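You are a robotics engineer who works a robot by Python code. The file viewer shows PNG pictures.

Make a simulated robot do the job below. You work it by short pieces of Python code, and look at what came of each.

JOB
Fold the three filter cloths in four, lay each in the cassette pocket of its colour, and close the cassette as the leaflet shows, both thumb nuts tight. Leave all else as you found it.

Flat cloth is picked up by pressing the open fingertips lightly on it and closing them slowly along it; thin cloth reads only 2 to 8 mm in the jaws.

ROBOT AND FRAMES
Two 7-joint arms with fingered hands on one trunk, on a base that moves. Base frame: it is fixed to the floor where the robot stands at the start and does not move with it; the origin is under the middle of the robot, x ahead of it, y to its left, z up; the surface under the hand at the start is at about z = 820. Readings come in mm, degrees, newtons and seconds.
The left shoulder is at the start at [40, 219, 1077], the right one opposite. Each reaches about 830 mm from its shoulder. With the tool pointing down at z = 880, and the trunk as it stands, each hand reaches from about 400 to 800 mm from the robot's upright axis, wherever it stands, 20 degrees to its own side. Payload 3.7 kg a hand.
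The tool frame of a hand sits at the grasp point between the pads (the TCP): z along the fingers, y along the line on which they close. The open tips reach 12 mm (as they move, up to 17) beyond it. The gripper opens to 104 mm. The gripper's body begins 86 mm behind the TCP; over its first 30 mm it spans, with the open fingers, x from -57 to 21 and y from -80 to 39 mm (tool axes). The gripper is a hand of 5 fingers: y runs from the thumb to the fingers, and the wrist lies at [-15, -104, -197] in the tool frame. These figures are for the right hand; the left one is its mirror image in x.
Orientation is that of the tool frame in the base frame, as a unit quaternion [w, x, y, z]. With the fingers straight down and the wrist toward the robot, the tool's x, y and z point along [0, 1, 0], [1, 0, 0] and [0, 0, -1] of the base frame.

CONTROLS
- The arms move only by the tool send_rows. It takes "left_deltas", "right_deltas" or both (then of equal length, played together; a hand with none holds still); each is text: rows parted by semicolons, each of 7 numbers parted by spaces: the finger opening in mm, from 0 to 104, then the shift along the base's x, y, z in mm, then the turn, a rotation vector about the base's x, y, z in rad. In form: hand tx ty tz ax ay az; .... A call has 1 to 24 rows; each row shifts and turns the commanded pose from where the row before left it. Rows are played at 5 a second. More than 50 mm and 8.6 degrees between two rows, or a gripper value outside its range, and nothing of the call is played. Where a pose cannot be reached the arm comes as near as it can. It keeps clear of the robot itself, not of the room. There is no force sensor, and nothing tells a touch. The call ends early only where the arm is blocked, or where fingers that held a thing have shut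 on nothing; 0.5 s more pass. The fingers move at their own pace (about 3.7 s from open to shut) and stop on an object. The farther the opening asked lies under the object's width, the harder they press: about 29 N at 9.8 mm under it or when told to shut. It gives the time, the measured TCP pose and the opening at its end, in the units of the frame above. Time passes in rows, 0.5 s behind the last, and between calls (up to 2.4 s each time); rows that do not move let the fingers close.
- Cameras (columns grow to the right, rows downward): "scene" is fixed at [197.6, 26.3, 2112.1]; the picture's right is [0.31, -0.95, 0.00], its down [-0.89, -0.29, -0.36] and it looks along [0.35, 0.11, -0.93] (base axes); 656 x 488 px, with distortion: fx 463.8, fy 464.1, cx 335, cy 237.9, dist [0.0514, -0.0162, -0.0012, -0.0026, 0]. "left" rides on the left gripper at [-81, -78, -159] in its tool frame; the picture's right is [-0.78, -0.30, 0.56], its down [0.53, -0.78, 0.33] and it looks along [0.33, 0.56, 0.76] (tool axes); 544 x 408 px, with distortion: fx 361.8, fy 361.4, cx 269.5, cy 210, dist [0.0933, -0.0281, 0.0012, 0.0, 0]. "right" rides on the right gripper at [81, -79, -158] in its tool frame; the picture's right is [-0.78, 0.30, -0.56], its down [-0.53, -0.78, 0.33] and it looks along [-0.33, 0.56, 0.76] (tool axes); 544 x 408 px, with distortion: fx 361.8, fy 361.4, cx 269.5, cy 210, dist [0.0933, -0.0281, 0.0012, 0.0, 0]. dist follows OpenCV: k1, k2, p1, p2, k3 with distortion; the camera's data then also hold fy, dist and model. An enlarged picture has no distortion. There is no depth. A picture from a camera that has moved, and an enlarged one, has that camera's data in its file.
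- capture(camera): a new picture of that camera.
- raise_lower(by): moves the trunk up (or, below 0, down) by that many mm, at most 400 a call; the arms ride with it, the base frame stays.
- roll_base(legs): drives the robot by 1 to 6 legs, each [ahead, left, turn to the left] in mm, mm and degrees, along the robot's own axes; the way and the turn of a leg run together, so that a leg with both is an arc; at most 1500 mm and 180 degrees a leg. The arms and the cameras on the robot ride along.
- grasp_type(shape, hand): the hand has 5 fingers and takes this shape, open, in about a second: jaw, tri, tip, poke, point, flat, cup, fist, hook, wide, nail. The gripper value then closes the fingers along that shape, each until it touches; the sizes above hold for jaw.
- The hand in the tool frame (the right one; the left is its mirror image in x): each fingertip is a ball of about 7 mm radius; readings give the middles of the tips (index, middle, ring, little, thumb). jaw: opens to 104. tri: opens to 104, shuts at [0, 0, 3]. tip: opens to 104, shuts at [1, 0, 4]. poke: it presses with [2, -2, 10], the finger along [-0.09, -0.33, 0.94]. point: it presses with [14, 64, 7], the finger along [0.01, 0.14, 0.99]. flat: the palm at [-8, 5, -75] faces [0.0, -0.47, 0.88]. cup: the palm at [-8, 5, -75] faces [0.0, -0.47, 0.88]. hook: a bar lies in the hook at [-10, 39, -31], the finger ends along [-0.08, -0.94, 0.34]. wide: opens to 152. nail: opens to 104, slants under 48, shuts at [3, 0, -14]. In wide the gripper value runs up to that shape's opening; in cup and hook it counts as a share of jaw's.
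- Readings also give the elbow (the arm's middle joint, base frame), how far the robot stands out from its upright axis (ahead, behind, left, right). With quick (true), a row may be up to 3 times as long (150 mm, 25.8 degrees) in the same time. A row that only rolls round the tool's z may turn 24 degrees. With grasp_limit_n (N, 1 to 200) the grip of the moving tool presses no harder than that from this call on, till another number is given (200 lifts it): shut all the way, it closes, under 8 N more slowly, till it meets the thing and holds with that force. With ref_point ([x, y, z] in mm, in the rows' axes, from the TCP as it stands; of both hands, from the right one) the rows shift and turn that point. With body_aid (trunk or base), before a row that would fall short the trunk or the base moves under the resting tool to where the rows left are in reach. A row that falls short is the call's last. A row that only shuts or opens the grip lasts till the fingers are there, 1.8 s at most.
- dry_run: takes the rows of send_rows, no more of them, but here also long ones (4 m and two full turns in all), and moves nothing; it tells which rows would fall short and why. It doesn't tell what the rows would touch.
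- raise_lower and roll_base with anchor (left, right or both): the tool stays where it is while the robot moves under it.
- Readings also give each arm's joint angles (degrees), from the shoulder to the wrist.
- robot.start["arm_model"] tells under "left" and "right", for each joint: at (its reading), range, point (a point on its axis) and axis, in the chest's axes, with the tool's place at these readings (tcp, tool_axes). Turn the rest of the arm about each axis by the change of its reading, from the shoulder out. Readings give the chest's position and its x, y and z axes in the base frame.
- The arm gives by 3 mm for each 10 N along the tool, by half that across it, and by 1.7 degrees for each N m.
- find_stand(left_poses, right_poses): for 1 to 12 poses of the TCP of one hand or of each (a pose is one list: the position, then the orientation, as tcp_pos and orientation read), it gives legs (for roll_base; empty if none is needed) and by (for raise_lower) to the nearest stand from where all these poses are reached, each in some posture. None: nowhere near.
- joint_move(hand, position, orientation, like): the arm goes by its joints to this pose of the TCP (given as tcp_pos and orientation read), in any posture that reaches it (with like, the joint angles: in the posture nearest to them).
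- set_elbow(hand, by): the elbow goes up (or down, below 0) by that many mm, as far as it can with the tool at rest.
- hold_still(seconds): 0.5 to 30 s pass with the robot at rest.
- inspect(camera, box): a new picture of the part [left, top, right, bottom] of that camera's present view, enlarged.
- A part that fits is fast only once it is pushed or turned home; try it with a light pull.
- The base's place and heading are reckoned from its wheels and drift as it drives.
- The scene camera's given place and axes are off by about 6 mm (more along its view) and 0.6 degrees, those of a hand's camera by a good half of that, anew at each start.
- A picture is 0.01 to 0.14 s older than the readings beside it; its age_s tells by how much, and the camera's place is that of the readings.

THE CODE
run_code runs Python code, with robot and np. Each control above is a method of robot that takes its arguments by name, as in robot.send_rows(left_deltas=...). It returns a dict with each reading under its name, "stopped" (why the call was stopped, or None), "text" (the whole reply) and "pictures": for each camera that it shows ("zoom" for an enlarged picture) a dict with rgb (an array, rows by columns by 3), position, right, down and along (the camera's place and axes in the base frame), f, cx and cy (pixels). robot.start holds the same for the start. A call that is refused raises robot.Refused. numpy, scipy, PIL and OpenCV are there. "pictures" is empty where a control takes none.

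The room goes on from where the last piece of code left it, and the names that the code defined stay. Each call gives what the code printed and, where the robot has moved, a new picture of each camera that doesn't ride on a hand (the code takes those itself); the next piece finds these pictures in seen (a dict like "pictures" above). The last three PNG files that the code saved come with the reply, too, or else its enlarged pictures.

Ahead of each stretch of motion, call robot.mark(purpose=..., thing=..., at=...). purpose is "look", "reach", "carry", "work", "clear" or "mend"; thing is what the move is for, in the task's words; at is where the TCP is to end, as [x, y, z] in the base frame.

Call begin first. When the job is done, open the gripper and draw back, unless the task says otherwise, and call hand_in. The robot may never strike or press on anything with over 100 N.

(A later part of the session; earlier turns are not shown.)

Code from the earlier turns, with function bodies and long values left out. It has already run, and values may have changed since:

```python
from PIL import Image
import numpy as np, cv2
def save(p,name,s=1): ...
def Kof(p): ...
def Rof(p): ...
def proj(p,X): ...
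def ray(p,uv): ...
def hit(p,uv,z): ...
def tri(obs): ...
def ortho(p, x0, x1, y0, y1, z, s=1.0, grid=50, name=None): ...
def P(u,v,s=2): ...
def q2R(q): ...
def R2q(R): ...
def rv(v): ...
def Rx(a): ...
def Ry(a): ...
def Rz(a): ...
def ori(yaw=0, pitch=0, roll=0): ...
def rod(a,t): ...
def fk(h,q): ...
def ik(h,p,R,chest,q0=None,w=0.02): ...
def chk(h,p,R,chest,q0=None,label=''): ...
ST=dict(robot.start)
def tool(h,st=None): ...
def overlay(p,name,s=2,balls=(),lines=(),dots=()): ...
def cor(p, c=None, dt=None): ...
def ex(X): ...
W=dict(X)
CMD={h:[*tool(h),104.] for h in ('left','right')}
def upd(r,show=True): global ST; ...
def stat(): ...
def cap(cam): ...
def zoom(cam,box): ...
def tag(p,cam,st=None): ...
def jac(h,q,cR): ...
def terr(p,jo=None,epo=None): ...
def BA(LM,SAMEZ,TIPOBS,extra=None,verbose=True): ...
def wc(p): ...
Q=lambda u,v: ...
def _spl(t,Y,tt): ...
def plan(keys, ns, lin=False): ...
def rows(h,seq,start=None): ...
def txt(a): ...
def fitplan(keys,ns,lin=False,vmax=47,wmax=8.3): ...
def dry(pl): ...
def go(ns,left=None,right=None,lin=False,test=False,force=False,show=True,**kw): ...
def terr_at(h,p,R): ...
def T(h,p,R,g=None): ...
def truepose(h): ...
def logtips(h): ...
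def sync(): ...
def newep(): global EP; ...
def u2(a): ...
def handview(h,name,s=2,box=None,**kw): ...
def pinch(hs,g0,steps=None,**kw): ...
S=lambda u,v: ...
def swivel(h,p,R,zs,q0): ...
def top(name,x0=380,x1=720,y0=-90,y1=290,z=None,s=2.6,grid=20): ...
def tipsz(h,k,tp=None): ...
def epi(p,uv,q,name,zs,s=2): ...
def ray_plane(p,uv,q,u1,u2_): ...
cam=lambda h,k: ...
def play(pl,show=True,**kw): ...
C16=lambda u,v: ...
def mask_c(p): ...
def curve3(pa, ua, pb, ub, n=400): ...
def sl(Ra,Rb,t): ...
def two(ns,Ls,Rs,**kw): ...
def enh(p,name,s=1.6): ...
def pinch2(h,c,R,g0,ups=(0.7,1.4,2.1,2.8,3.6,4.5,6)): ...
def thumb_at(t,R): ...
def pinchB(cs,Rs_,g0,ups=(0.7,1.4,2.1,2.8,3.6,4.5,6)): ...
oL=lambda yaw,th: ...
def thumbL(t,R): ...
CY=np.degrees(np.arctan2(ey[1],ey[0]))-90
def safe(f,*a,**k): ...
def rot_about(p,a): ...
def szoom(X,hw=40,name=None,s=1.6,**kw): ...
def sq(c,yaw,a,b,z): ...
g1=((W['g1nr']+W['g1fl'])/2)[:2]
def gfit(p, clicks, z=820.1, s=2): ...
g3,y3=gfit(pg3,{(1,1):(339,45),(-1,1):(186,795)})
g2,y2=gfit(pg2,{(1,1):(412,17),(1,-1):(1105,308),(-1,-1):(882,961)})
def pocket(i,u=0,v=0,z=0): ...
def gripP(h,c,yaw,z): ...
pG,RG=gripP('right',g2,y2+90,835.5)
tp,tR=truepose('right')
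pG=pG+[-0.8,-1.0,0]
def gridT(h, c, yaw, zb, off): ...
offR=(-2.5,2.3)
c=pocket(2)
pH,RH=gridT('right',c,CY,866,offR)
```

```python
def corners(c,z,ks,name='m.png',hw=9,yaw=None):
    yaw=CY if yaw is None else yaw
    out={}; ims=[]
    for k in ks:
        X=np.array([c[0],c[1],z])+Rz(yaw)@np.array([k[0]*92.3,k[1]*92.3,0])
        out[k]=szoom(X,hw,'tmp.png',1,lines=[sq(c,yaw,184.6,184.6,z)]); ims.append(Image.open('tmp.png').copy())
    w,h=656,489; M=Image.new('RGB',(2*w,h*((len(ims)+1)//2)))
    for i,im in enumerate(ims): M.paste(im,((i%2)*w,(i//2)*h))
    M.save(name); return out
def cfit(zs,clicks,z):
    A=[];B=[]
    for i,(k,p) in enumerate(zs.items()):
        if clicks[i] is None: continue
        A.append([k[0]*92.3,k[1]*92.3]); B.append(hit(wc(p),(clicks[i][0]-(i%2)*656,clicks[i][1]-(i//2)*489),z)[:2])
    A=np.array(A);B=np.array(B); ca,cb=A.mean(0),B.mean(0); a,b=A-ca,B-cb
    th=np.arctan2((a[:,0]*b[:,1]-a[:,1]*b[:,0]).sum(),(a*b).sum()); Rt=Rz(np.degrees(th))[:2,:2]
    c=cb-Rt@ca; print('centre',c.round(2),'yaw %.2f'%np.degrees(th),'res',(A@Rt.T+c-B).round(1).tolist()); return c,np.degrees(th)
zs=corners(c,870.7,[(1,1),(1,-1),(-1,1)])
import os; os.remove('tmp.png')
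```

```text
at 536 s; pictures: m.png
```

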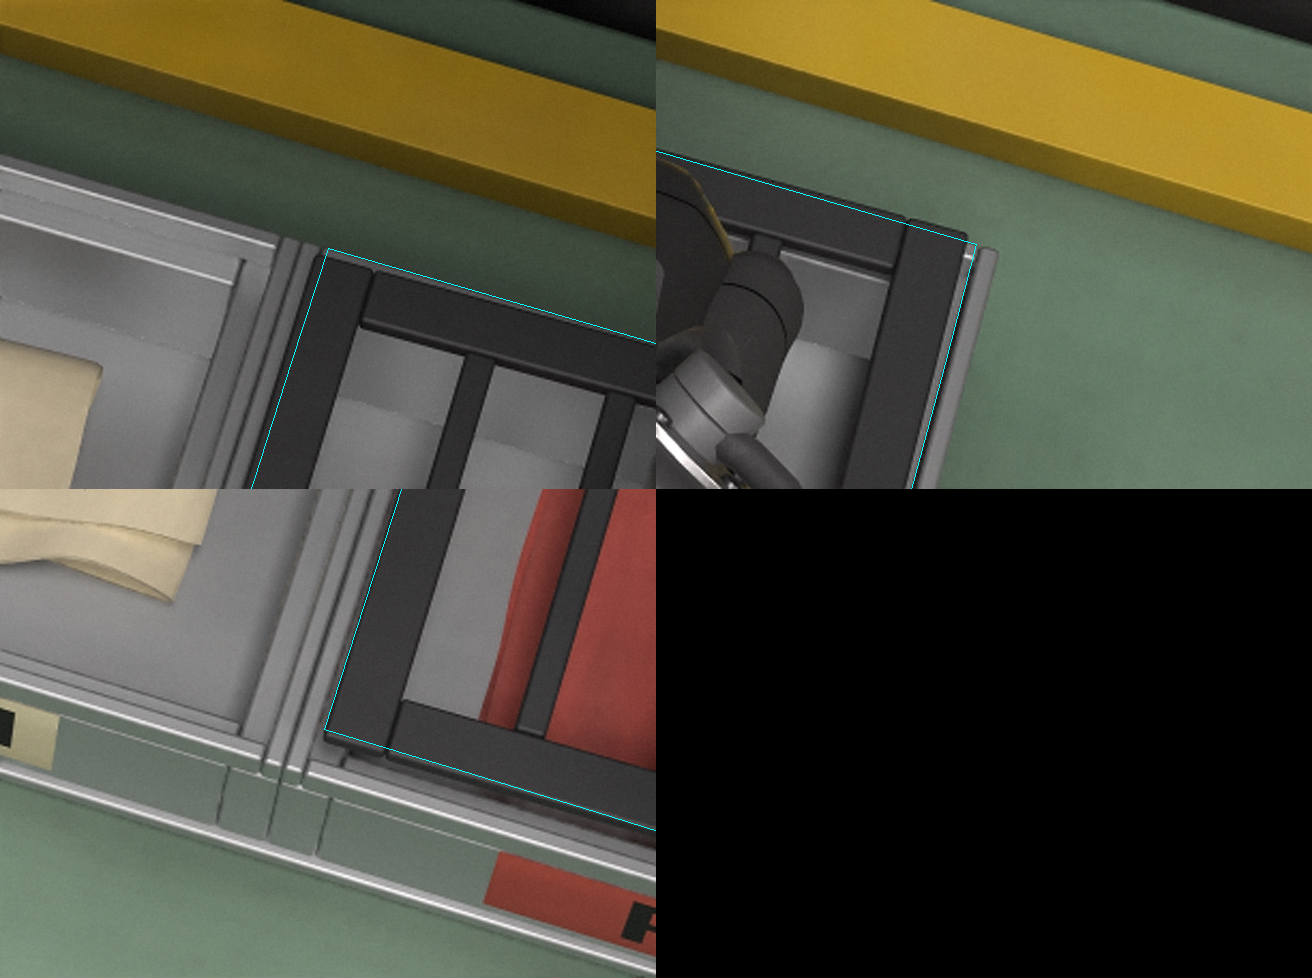

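```python
cg,yg=cfit(zs,[(318,254),(969,235),(327,733)],870.7)
print(c,CY)
def shiftcmd(h,d,dyaw=0,about=None,g=None):
    p,R,gg=CMD[h]; about=p if about is None else np.r_[about[:2],p[2]]
    return (about+Rz(dyaw)@(p-about)+np.array(d,float),Rz(dyaw)@R,gg if g is None else g)
d=c[:2]-cg; dy=CY-yg; print(d,dy)
go([2,3],right=[shiftcmd('right',[*d,-3],dy),shiftcmd('right',[*d,-11.5],dy)])
logtips('right')
zs=corners(c,860,[(1,1),(1,-1),(-1,1)]); os.remove('tmp.png')
pr=handview('right','r.png',2)
```

```text
centre [801.98 -39.24] yaw 0.10 res [[0.7, 0.2], [-0.1, -0.1], [-0.6, -0.1]]
[801.81880508 -39.72617441   0.        ] -0.7249080229291991
[-0.16145989 -0.49017247] -0.823661263096052
left [632.4 302.1 916.7] err [0.  0.4 1. ] [ 0.3 -0.2 -0.1] w 63.9 q [78, 53, -81, 124, 47, -79, 69]
right [801.4 -44.4 873.8] err [ 0.5 -0.9  2.6] [-0.2 -0.1  0. ] w 45.6 q [99, 29, -117, 76, 69, -48, 62]
t 536.8 chest [156.5, 134.2, 1128.5] base [155.8, 138.1, -0.5]
right jaw 45.6 [[5.8, 31.9, 4.2], [-11.6, 32.9, 4.0], [-27.7, 26.6, -0.8], [-43.6, 28.2, -11.7], [-0.1, -27.6, 3.1]]
at 537 s; pictures: scene, m.png, r.png
```

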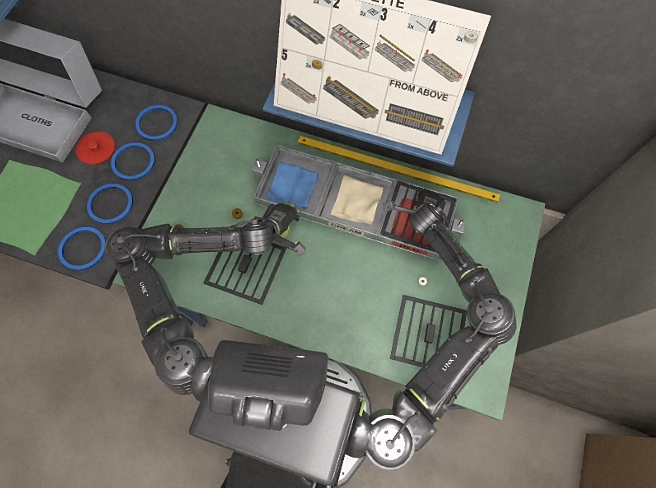

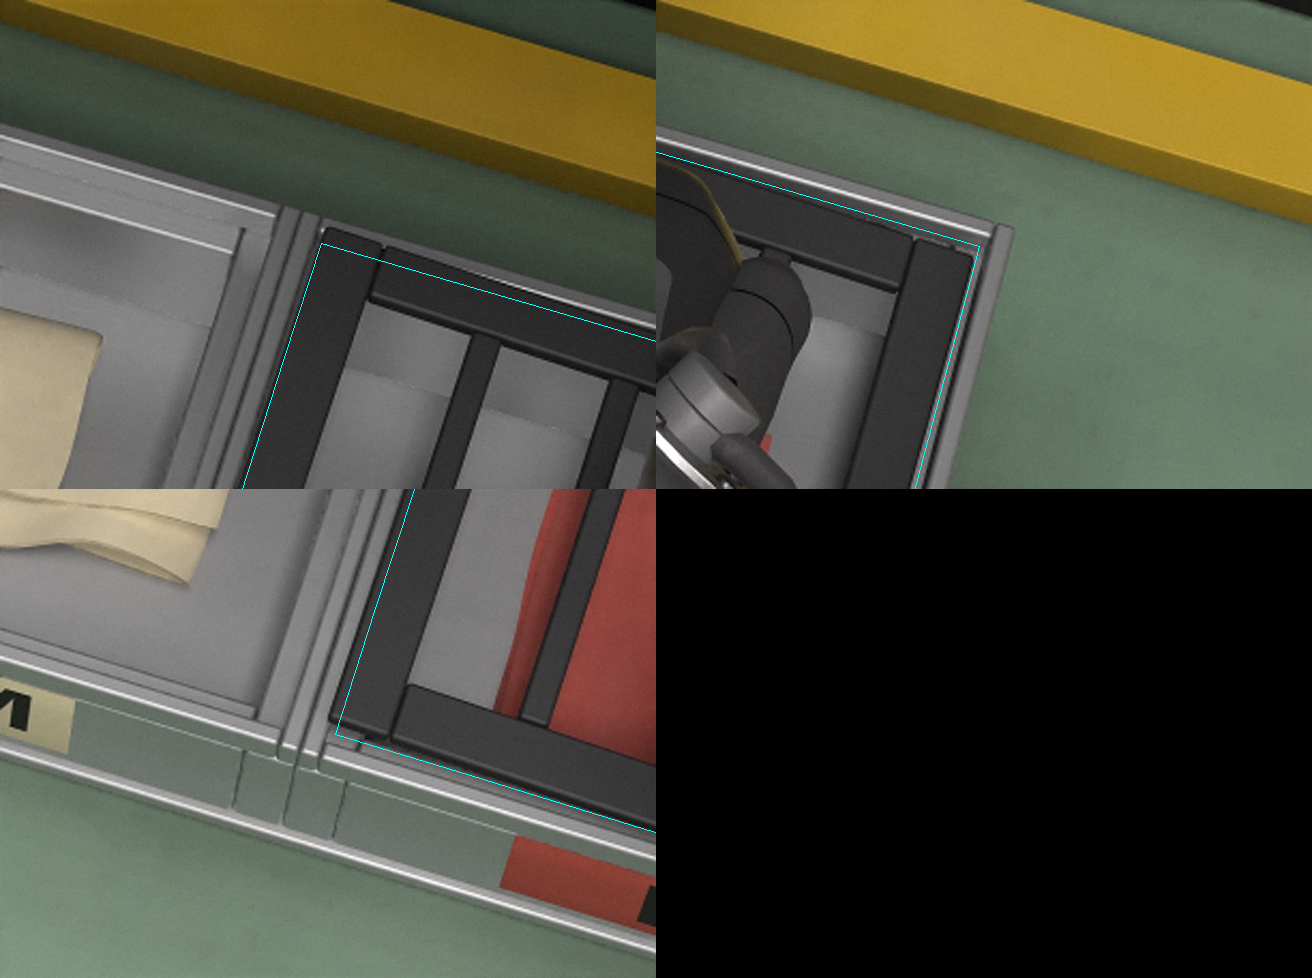

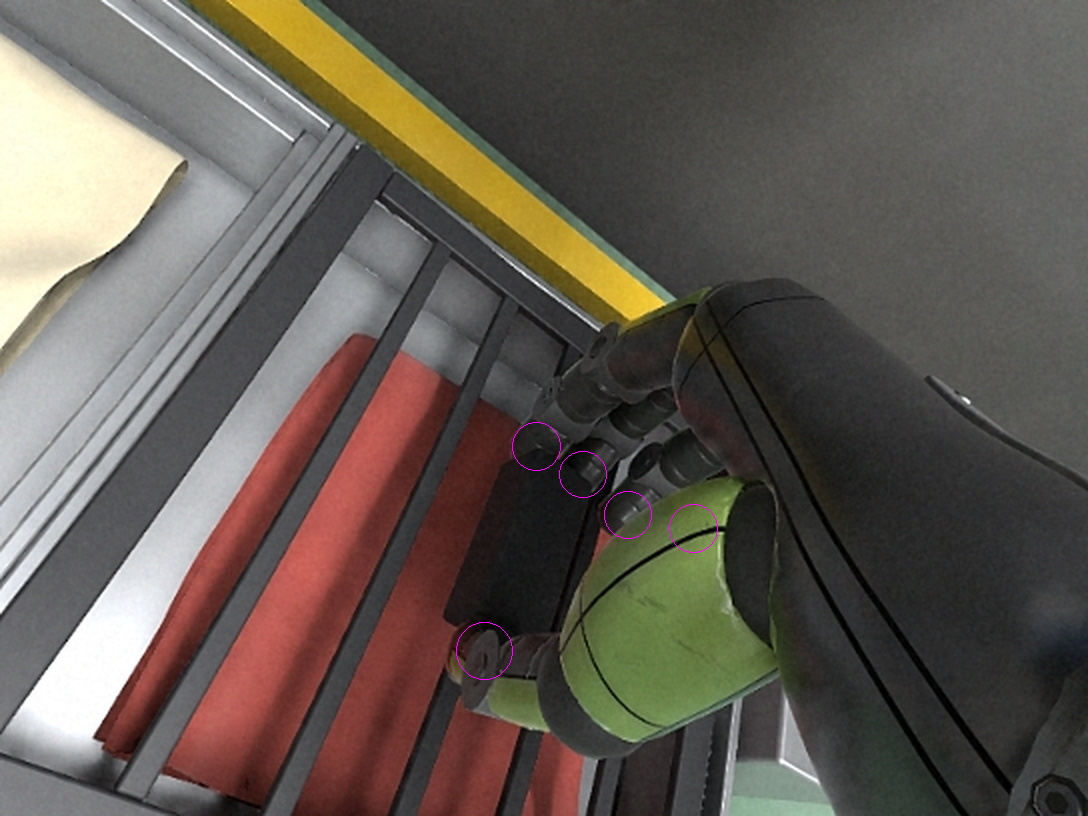

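```python
go([1,2,2],right=[shiftcmd('right',[0,0,2.2],0),shiftcmd('right',[-0.3,-1.9,2.2],0.25),shiftcmd('right',[-0.3,-1.9,0],0.25)],lin=True)
zs=corners(c,860,[(1,1),(1,-1),(-1,1)]); os.remove('tmp.png')
pr=handview('right','r.png',2)
```

```text
left [632.9 302.2 916.2] err [0.5 0.5 0.5] [ 0.4 -0.1 -0.1] w 63.9 q [78, 53, -81, 124, 47, -79, 70]
right [800.5 -45.8 871.7] err [-0.1 -0.4  0.5] [-0.1  0.1 -0.1] w 45.6 q [99, 29, -117, 76, 69, -48, 62]
t 538.1 chest [157.2, 134.6, 1128.2] base [155.9, 138.1, -0.5]
at 538 s; pictures: scene, m.png, r.png
```

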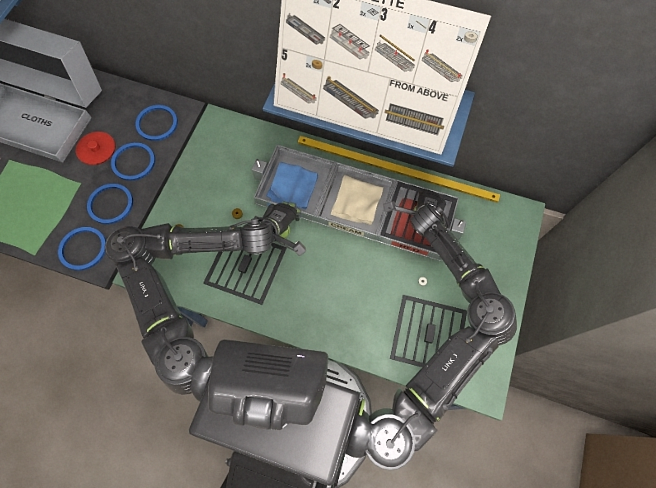

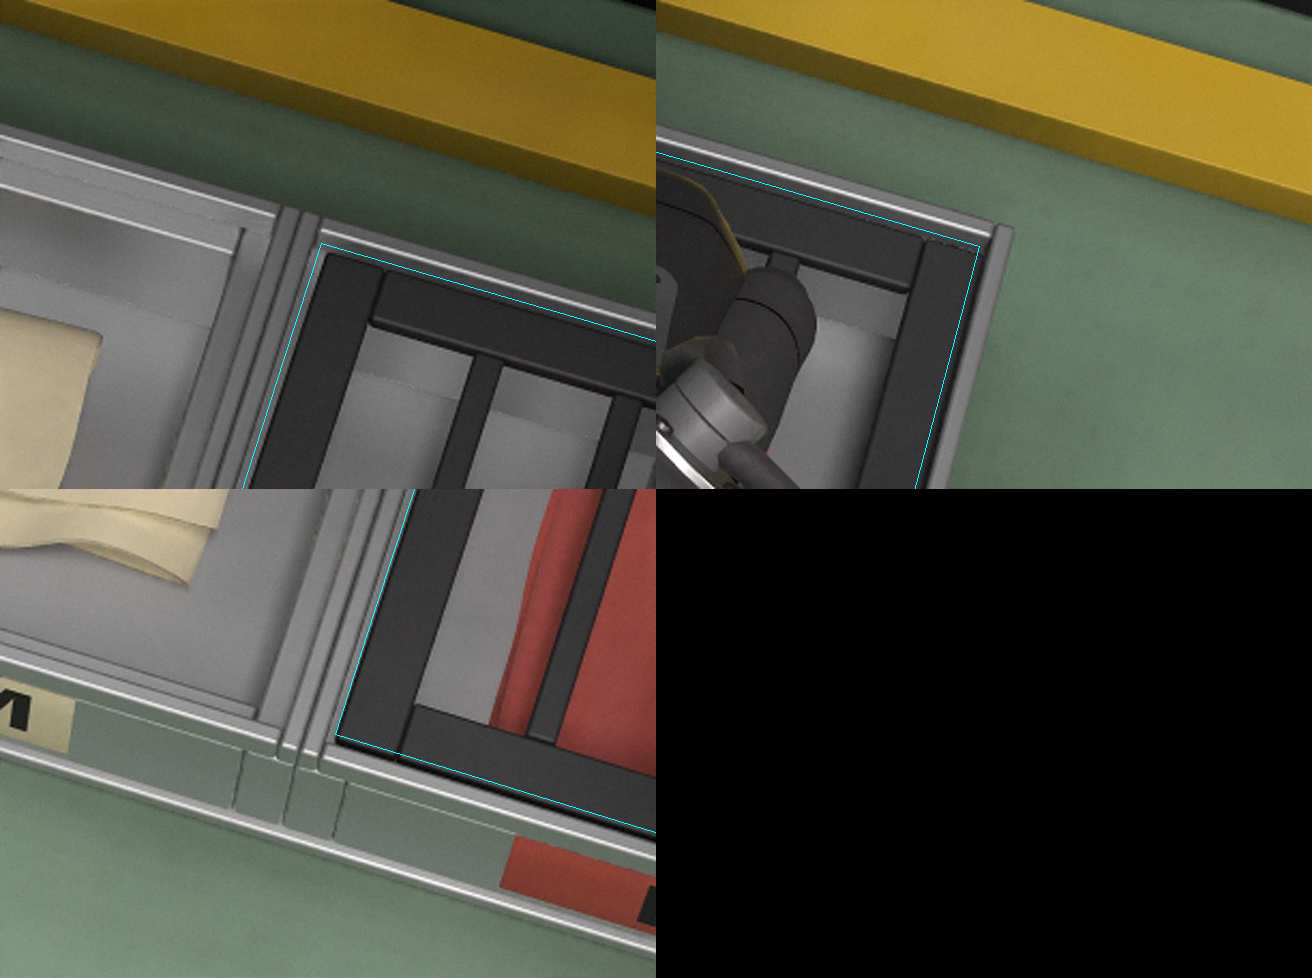

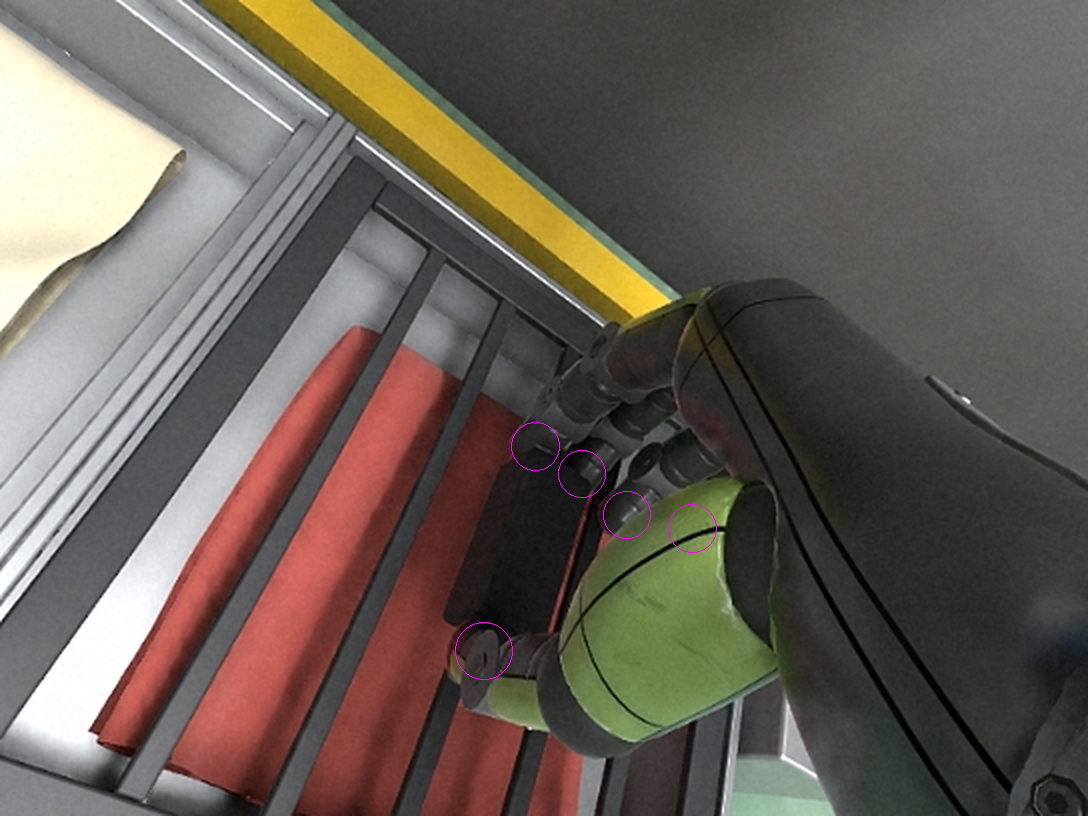

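```python
robot.mark(purpose='clear',thing='grid (red pocket)',at=[760,-50,905])
go([3,3,2],right=[shiftcmd('right',[0,0,0.5],0,g=62),shiftcmd('right',[-2,0,28],0,g=66),shiftcmd('right',[-45,-12,34],0,g=66)],lin=True)
r=robot.raise_lower(by=90); upd(r,False); sync(); stat()
pL,RL=gripP('left',g1,-2.1,835.5); pR,RR=gripP('right',g3,y3,835.5)
robot.mark(purpose='reach',thing='the two near grids',at=pL.round().tolist())
LK=[(pL+[22,-14,72],RL,66),(pL+[0,0,20],RL,66)]; RK=[(pR+[35,12,66],RR,66),(pR+[0,0,20],RR,66)]
pl=two([8,4],LK,RK,test=True)
```

```text
left [632.9 302.  916.3] err [0.5 0.3 0.6] [ 0.4 -0.1 -0.1] w 63.9 q [78, 53, -81, 124, 46, -79, 70]
right [755.6 -57.9 905.8] err [ 0.  -0.5  0.6] [-0.2  0.  -0.2] w 66.7 q [105, 37, -118, 91, 67, -53, 67]
t 540.8 chest [156.5, 134.2, 1129.5] base [155.8, 138.1, -0.5]
left [ 632.6  301.1 1005.9] err [0. 0. 0.] [0. 0. 0.] w 63.9 q [79, 53, -81, 124, 46, -79, 70]
right [754.9 -57.8 995.1] err [0. 0. 0.] [0. 0. 0.] w 66.7 q [105, 37, -118, 91, 67, -53, 68]
t 542.4 chest [157.9, 134.3, 1219.4] base [155.9, 138.1, -0.5]
test 12 rows: every row is in reach
at 542 s; pictures: scene
```

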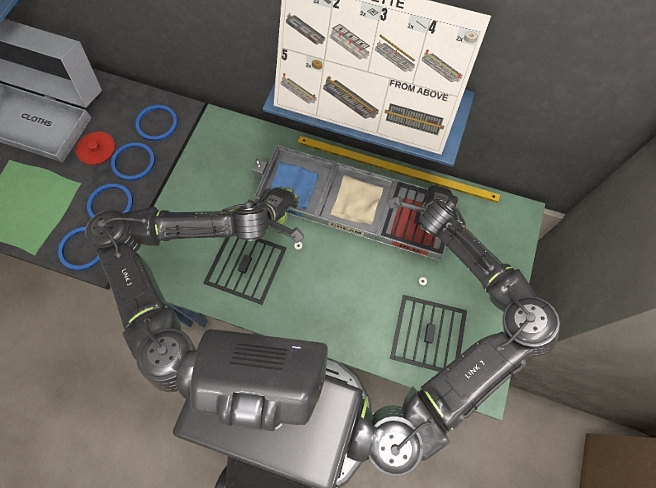

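```python
play(pl)
pl_=handview('left','l.png',2,lines=[sq(g1,-2.1,184.6,184.6,820.1),sq(g1,-2.1,48,21,840.5)])
pr=handview('right','r.png',2,lines=[sq(g3,y3,184.6,184.6,820.1),sq(g3,y3,48,21,840.5)])
zs=corners(pocket(2),860,[(1,1),(1,-1),(-1,1),(-1,-1)]); os.remove('tmp.png')
```

```text
left [515.  405.9 855.9] err [ 0.3  0.2 -0.2] [-0.3 -0.  -0. ] w 66.3 q [54, 77, -92, 133, 18, -56, 79]
right [ 482.  -157.   854.2] err [ 0.3 -0.4  1.1] [ 0.3 -0.3  0.2] w 66.7 q [85, 82, -129, 136, 12, -51, 84]
t 545.9 chest [155.1, 134.0, 1217.2] base [155.8, 138.1, -0.5]
at 546 s; pictures: scene, l.png, r.png, m.png
```

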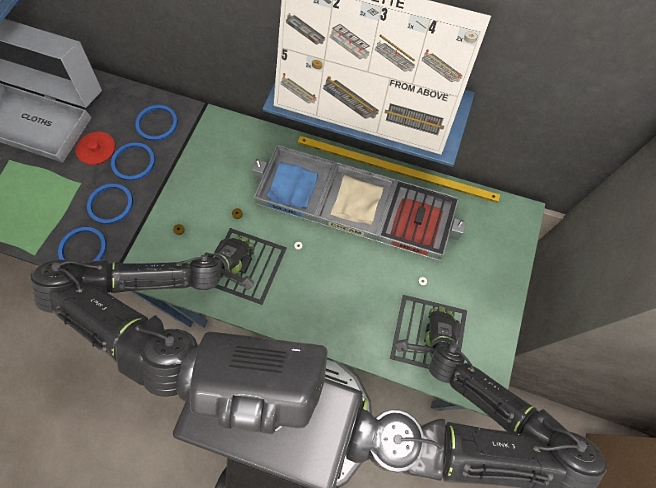

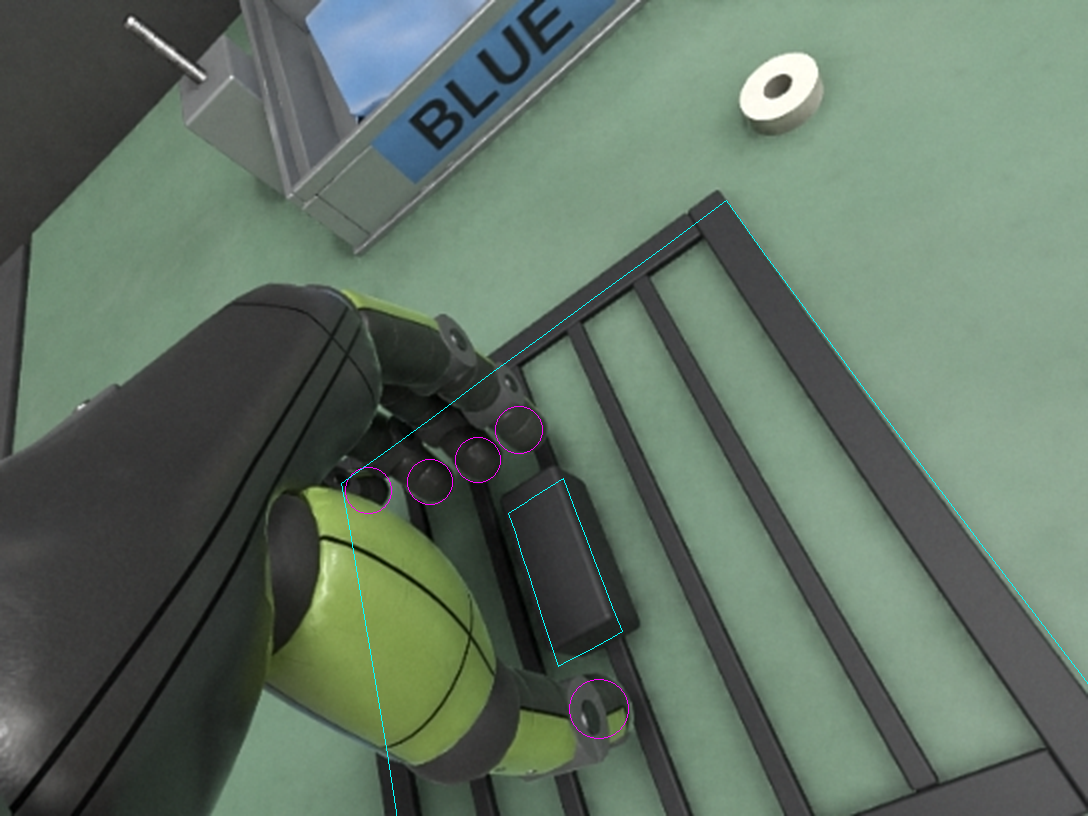

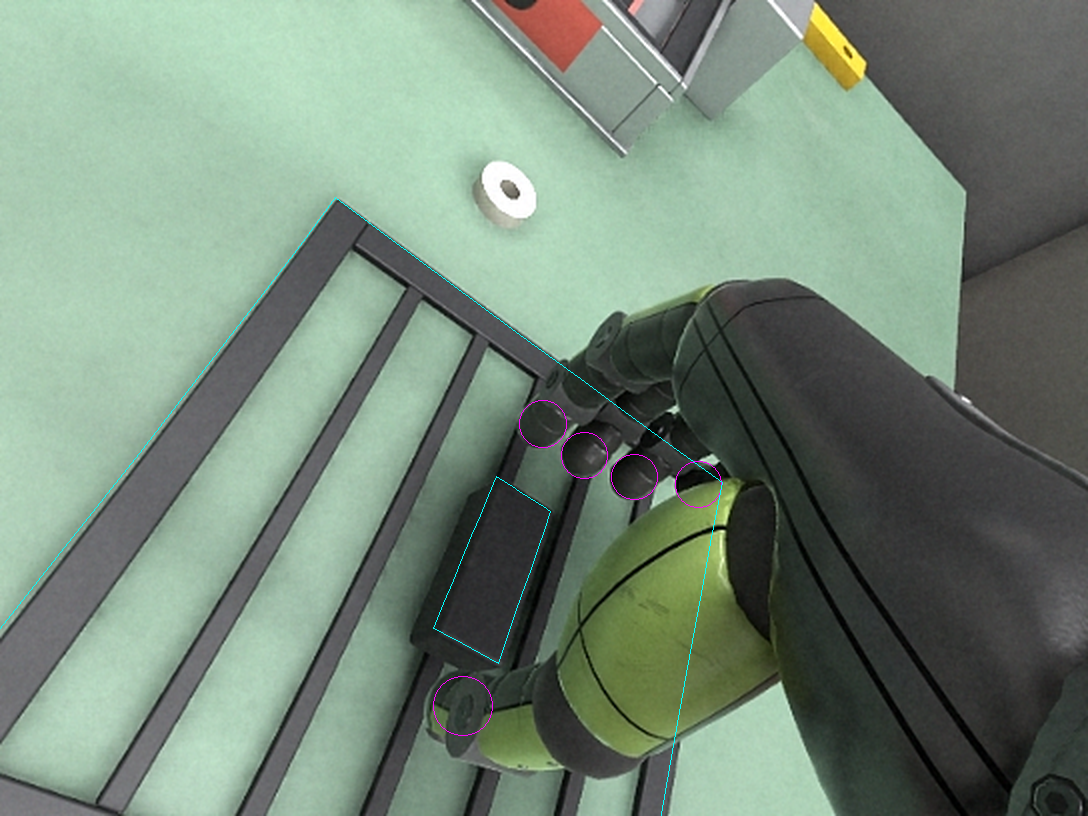

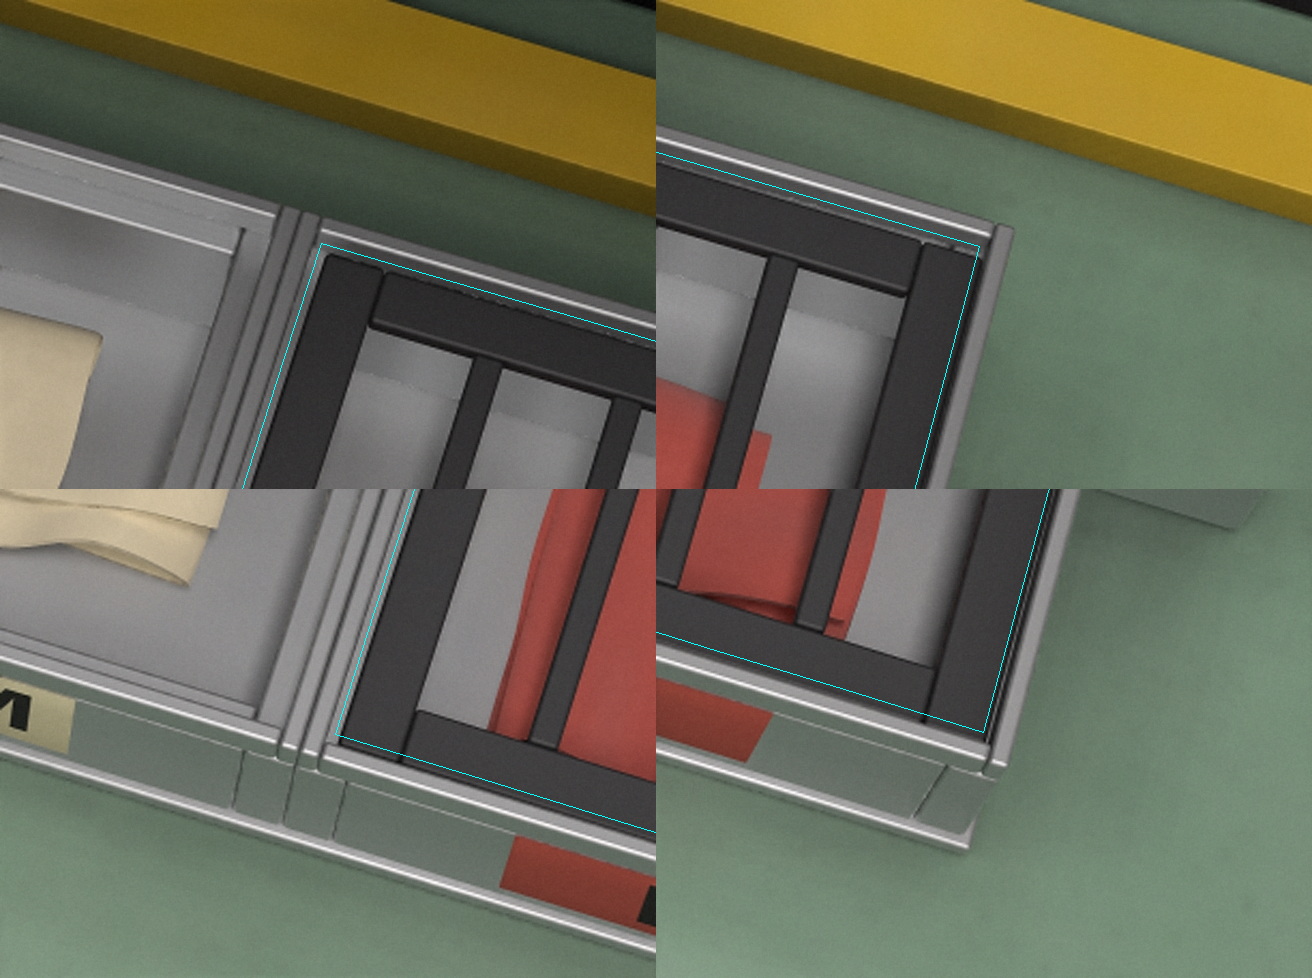

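```python
e=hit(wc(pl_),P(719,189),820.1)-sq(g1,-2.1,184.6,184.6,820.1)[1]; print(e)
print(hit(wc(pl_),P(614,617),840.5)-sq(g1,-2.1,48,21,840.5)[2])
pL2=pL+[3.4,0.5,0]; pR2=pR+[0.3,0,0]
two([3],[(pL2,RL,62)],[(pR2,RR,62)])
gs=(58,54,50,46,42,38,36,36)
play({'left':[T('left',pL2,RL,float(g)) for g in gs],'right':[T('right',pR2,RR,float(g)) for g in gs]},grasp_limit_n=12); logtips('left'); logtips('right')
robot.mark(purpose='carry',thing='grids (blue and cream pockets)',at=[805,350,875])
two([3],[(pL2+[4,0,15],RL,36)],[(pR2+[4,0,15],RR,36)]); logtips('left'); logtips('right')
pl_=handview('left','l.png',2,lines=[sq(g1+[7.4,.5],-2.1,184.6,184.6,835.1),sq(g1+[7.4,.5],-2.1,48,21,855.5)])
pr=handview('right','r.png',2,lines=[sq(g3+[4.3,0],y3,184.6,184.6,835.1),sq(g3+[4.3,0],y3,48,21,855.5)])
```

```text
[ 5.95121668 -0.3253067   0.        ]
[4.40816827 0.47191058 0.        ]
left [518.  405.8 836.2] err [-0.1 -0.5  0.1] [-0.3 -0.   0. ] w 62.6 q [52, 75, -92, 130, 15, -55, 81]
right [ 482.2 -157.2  834. ] err [ 0.3 -0.6  0.9] [ 0.1 -0.3  0.1] w 61.7 q [81, 79, -129, 134, 7, -50, 89]
t 547.0 chest [155.1, 134.0, 1217.2] base [155.9, 138.1, -0.5]
left [518.4 405.9 836.3] err [ 0.3 -0.4  0.2] [-0.3 -0.  -0. ] w 45.6 q [52, 75, -92, 130, 15, -55, 81]
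right [ 482.3 -157.2  834.1] err [ 0.4 -0.7  1. ] [ 0.1 -0.1  0.1] w 45.9 q [78, 79, -125, 133, 8, -50, 88]
t 549.7 chest [155.4, 134.0, 1219.2] base [155.9, 138.1, -0.5]
left jaw 45.6 [[-6.5, 32.5, 4.3], [11.0, 33.0, 4.2], [27.0, 27.2, 0.5], [43.6, 28.3, -12.1], [0.2, -28.2, 2.8]]
right jaw 45.9 [[6.5, 30.7, 3.4], [-11.2, 31.6, 4.4], [-27.1, 26.1, 1.0], [-42.6, 27.7, -11.2], [0.8, -28.2, 2.8]]
left [522.1 405.8 851.3] err [-0.  -0.5  0.2] [-0.3 -0.  -0. ] w 45.6 q [53, 76, -91, 132, 18, -56, 79]
right [ 485.8 -157.1  848.9] err [-0.1 -0.4  0.8] [ 0.1 -0.1  0.2] w 45.9 q [80, 80, -124, 135, 12, -50, 85]
t 550.8 chest [155.5, 134.0, 1219.2] base [155.8, 138.1, -0.5]
left jaw 45.6 [[-6.5, 32.5, 4.3], [11.0, 33.0, 4.2], [27.0, 27.2, 0.5], [43.6, 28.3, -12.1], [0.2, -28.2, 2.8]]
right jaw 45.9 [[6.5, 30.7, 3.4], [-11.2, 31.6, 4.4], [-27.1, 26.1, 1.0], [-42.6, 27.7, -11.2], [0.8, -28.2, 2.8]]
at 551 s; pictures: scene, l.png, r.png
```

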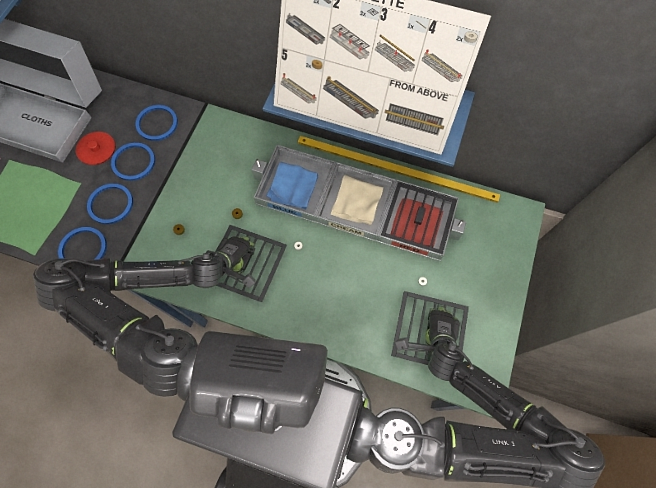

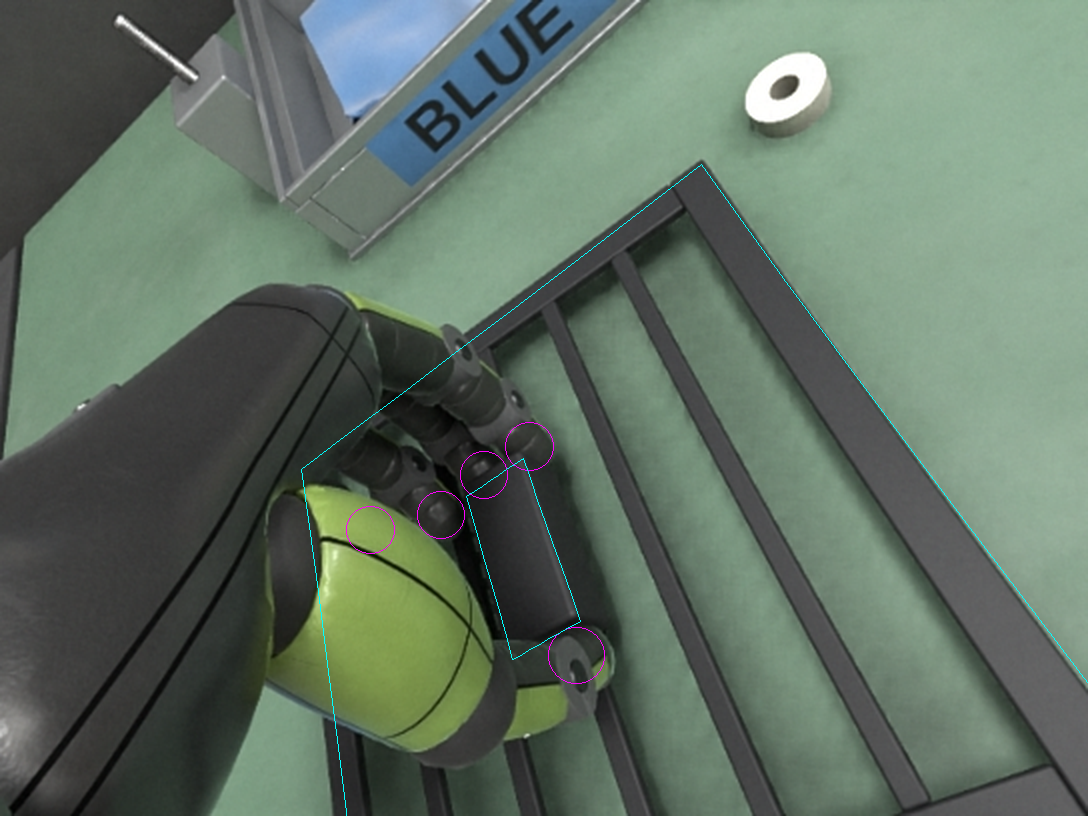

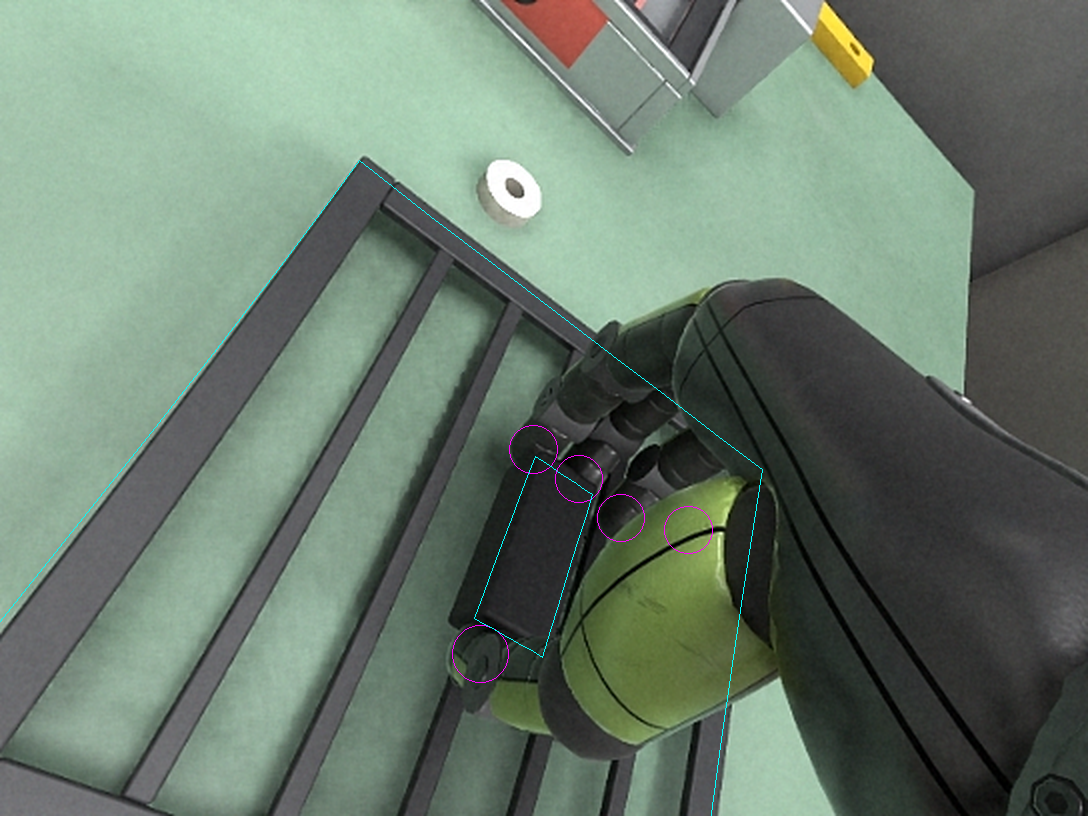

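```python
offL=(2.5,1.7); offR=(-3.0,1.2)
c=pocket(0); pH,RH=gridT('left',c,CY,865,offL)
LK=[((560,392,888),ori(-2,0,0),36),((690,358,903),ori(CY,0,0),36),(pH+[-14,0,13],RH,36),(pH,RH,36)]
RK=[((522,-130,886),ori(3,0,0),36),((580,-70,900),ori(1,0,0),36),((625,-5,903),ori(0,0,0),36),((632,8,903),ori(CY,0,0),36)]
two([3,4,4,2],LK,RK); logtips('left')
zs=corners(c,869.7,[(1,1),(1,-1),(-1,1),(-1,-1)]); os.remove('tmp.png')
pl_=handview('left','l.png',2,lines=[sq(c,CY,184.6,184.6,869.7),sq(c,CY,188.3,188.3,860.4)])
```

```text
left [807.3 352.8 885.3] err [ 0.4  0.1 -0.3] [-0.2  0.2 -0.2] w 45.6 q [72, 36, -84, 70, 52, -52, 46]
right [633.8   2.8 900.8] err [ 0.4 -0.4  1. ] [ 0.  -0.2  0.6] w 45.9 q [86, 40, -109, 115, 38, -69, 91]
t 554.0 chest [158.1, 134.4, 1219.4] base [155.8, 138.1, -0.5]
left jaw 45.6 [[-4.7, 31.8, 3.7], [10.6, 32.5, 4.2], [27.0, 27.2, 0.5], [43.6, 28.3, -12.1], [-1.1, -28.2, 3.2]]
at 554 s; pictures: scene, m.png, l.png
```

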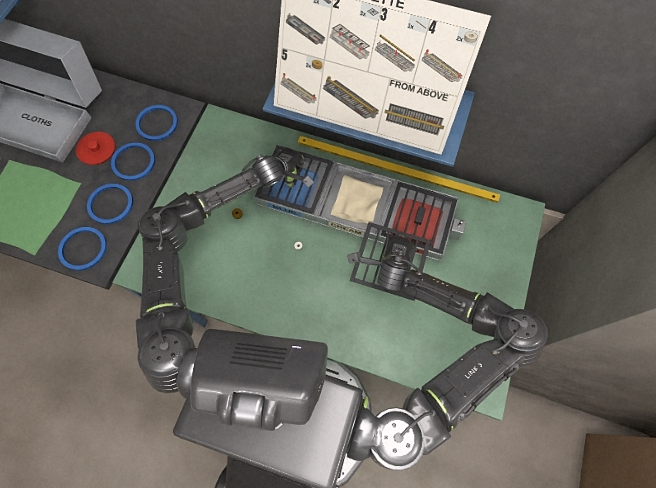

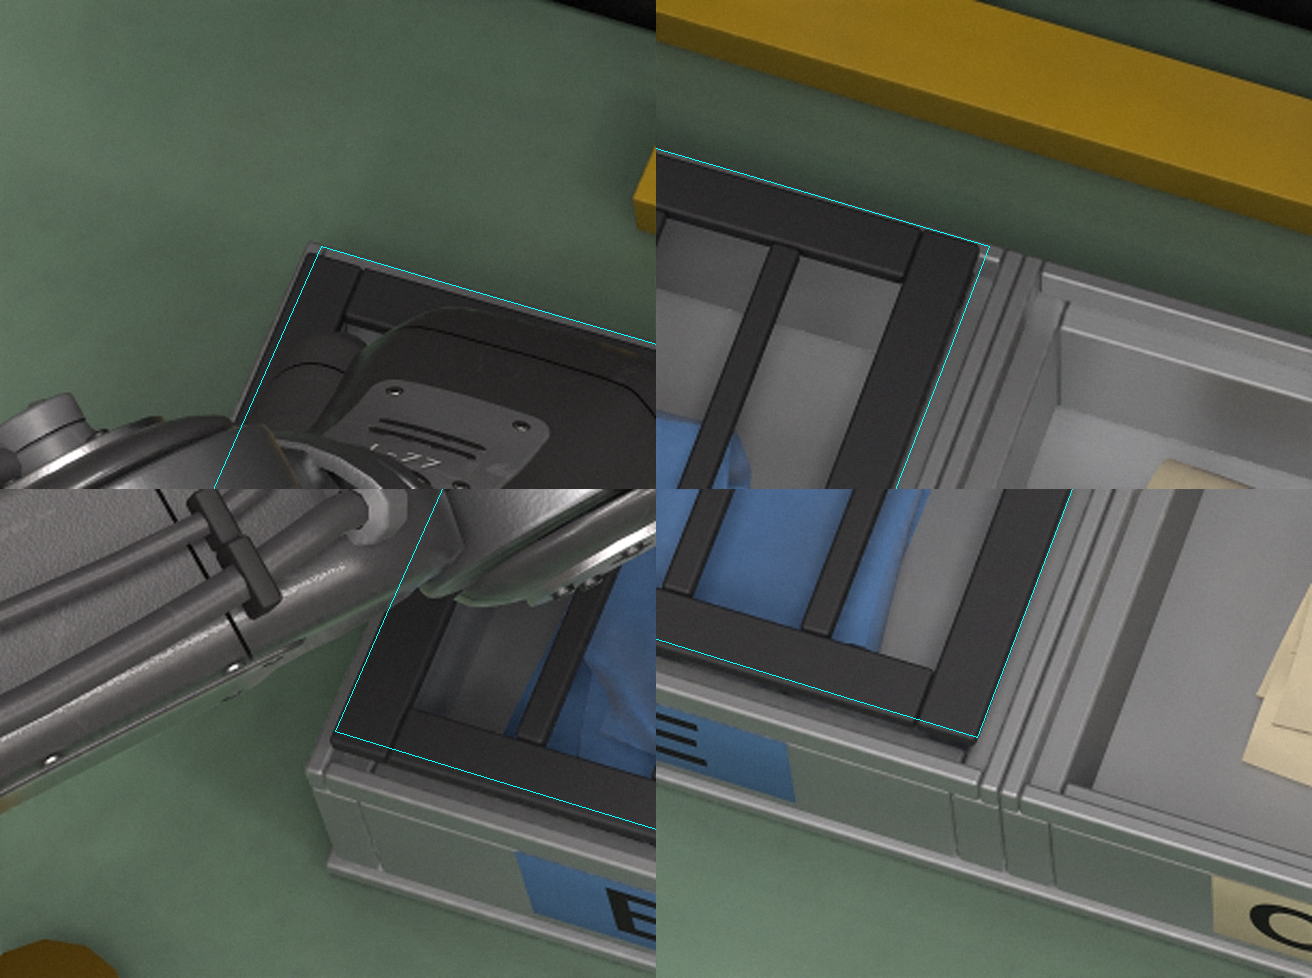

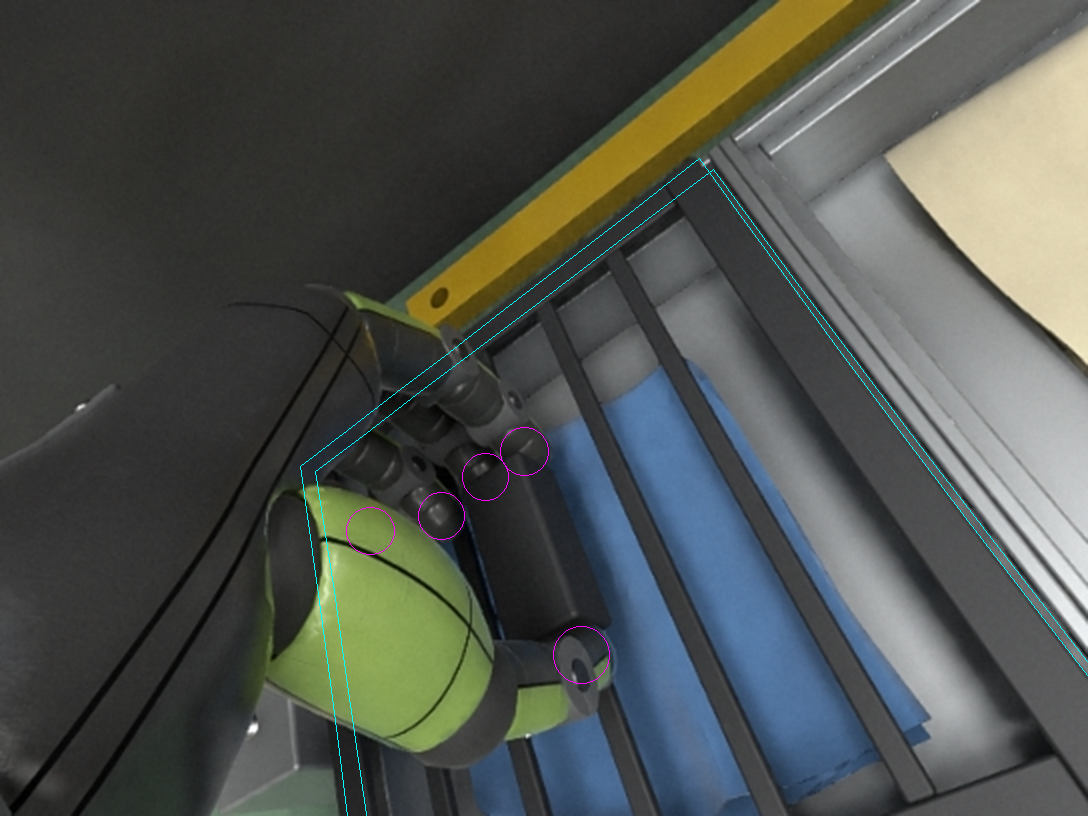

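```python
cg,yg=cfit(zs,[(308,253),(980,246),(332,733),(975,735)],869.7)
d=c[:2]+[-0.3,-0.2]-cg; dy=(CY-yg)*0.7; print(d,dy)
go([2,3],left=[shiftcmd('left',[*d,-2.5],dy),shiftcmd('left',[*d,-11],dy)],lin=True)
logtips('left')
zs=corners(c,859,[(1,1),(1,-1),(-1,1),(-1,-1)]); os.remove('tmp.png')
```

```text
centre [806.02 353.44] yaw -0.30 res [[0.8, -0.1], [0.5, 0.0], [-0.9, 0.1], [-0.4, -0.0]]
[ 0.45421635 -1.39649242] -0.29709707169473765
left [807.2 351.4 874.6] err [-0.1  0.1  0. ] [-0.2  0.2  0.1] w 45.3 q [72, 35, -86, 70, 52, -50, 47]
right [634.1   2.6 900.8] err [ 0.7 -0.6  1. ] [ 0.  -0.2  0.6] w 45.3 q [86, 40, -109, 115, 38, -69, 91]
t 556.2 chest [158.3, 134.4, 1219.0] base [155.8, 138.1, -0.5]
left jaw 45.3 [[-4.7, 31.8, 3.7], [10.6, 32.5, 4.2], [27.0, 27.2, 0.5], [43.6, 28.3, -12.1], [-0.3, -27.6, 3.3]]
at 556 s; pictures: scene, m.png
```

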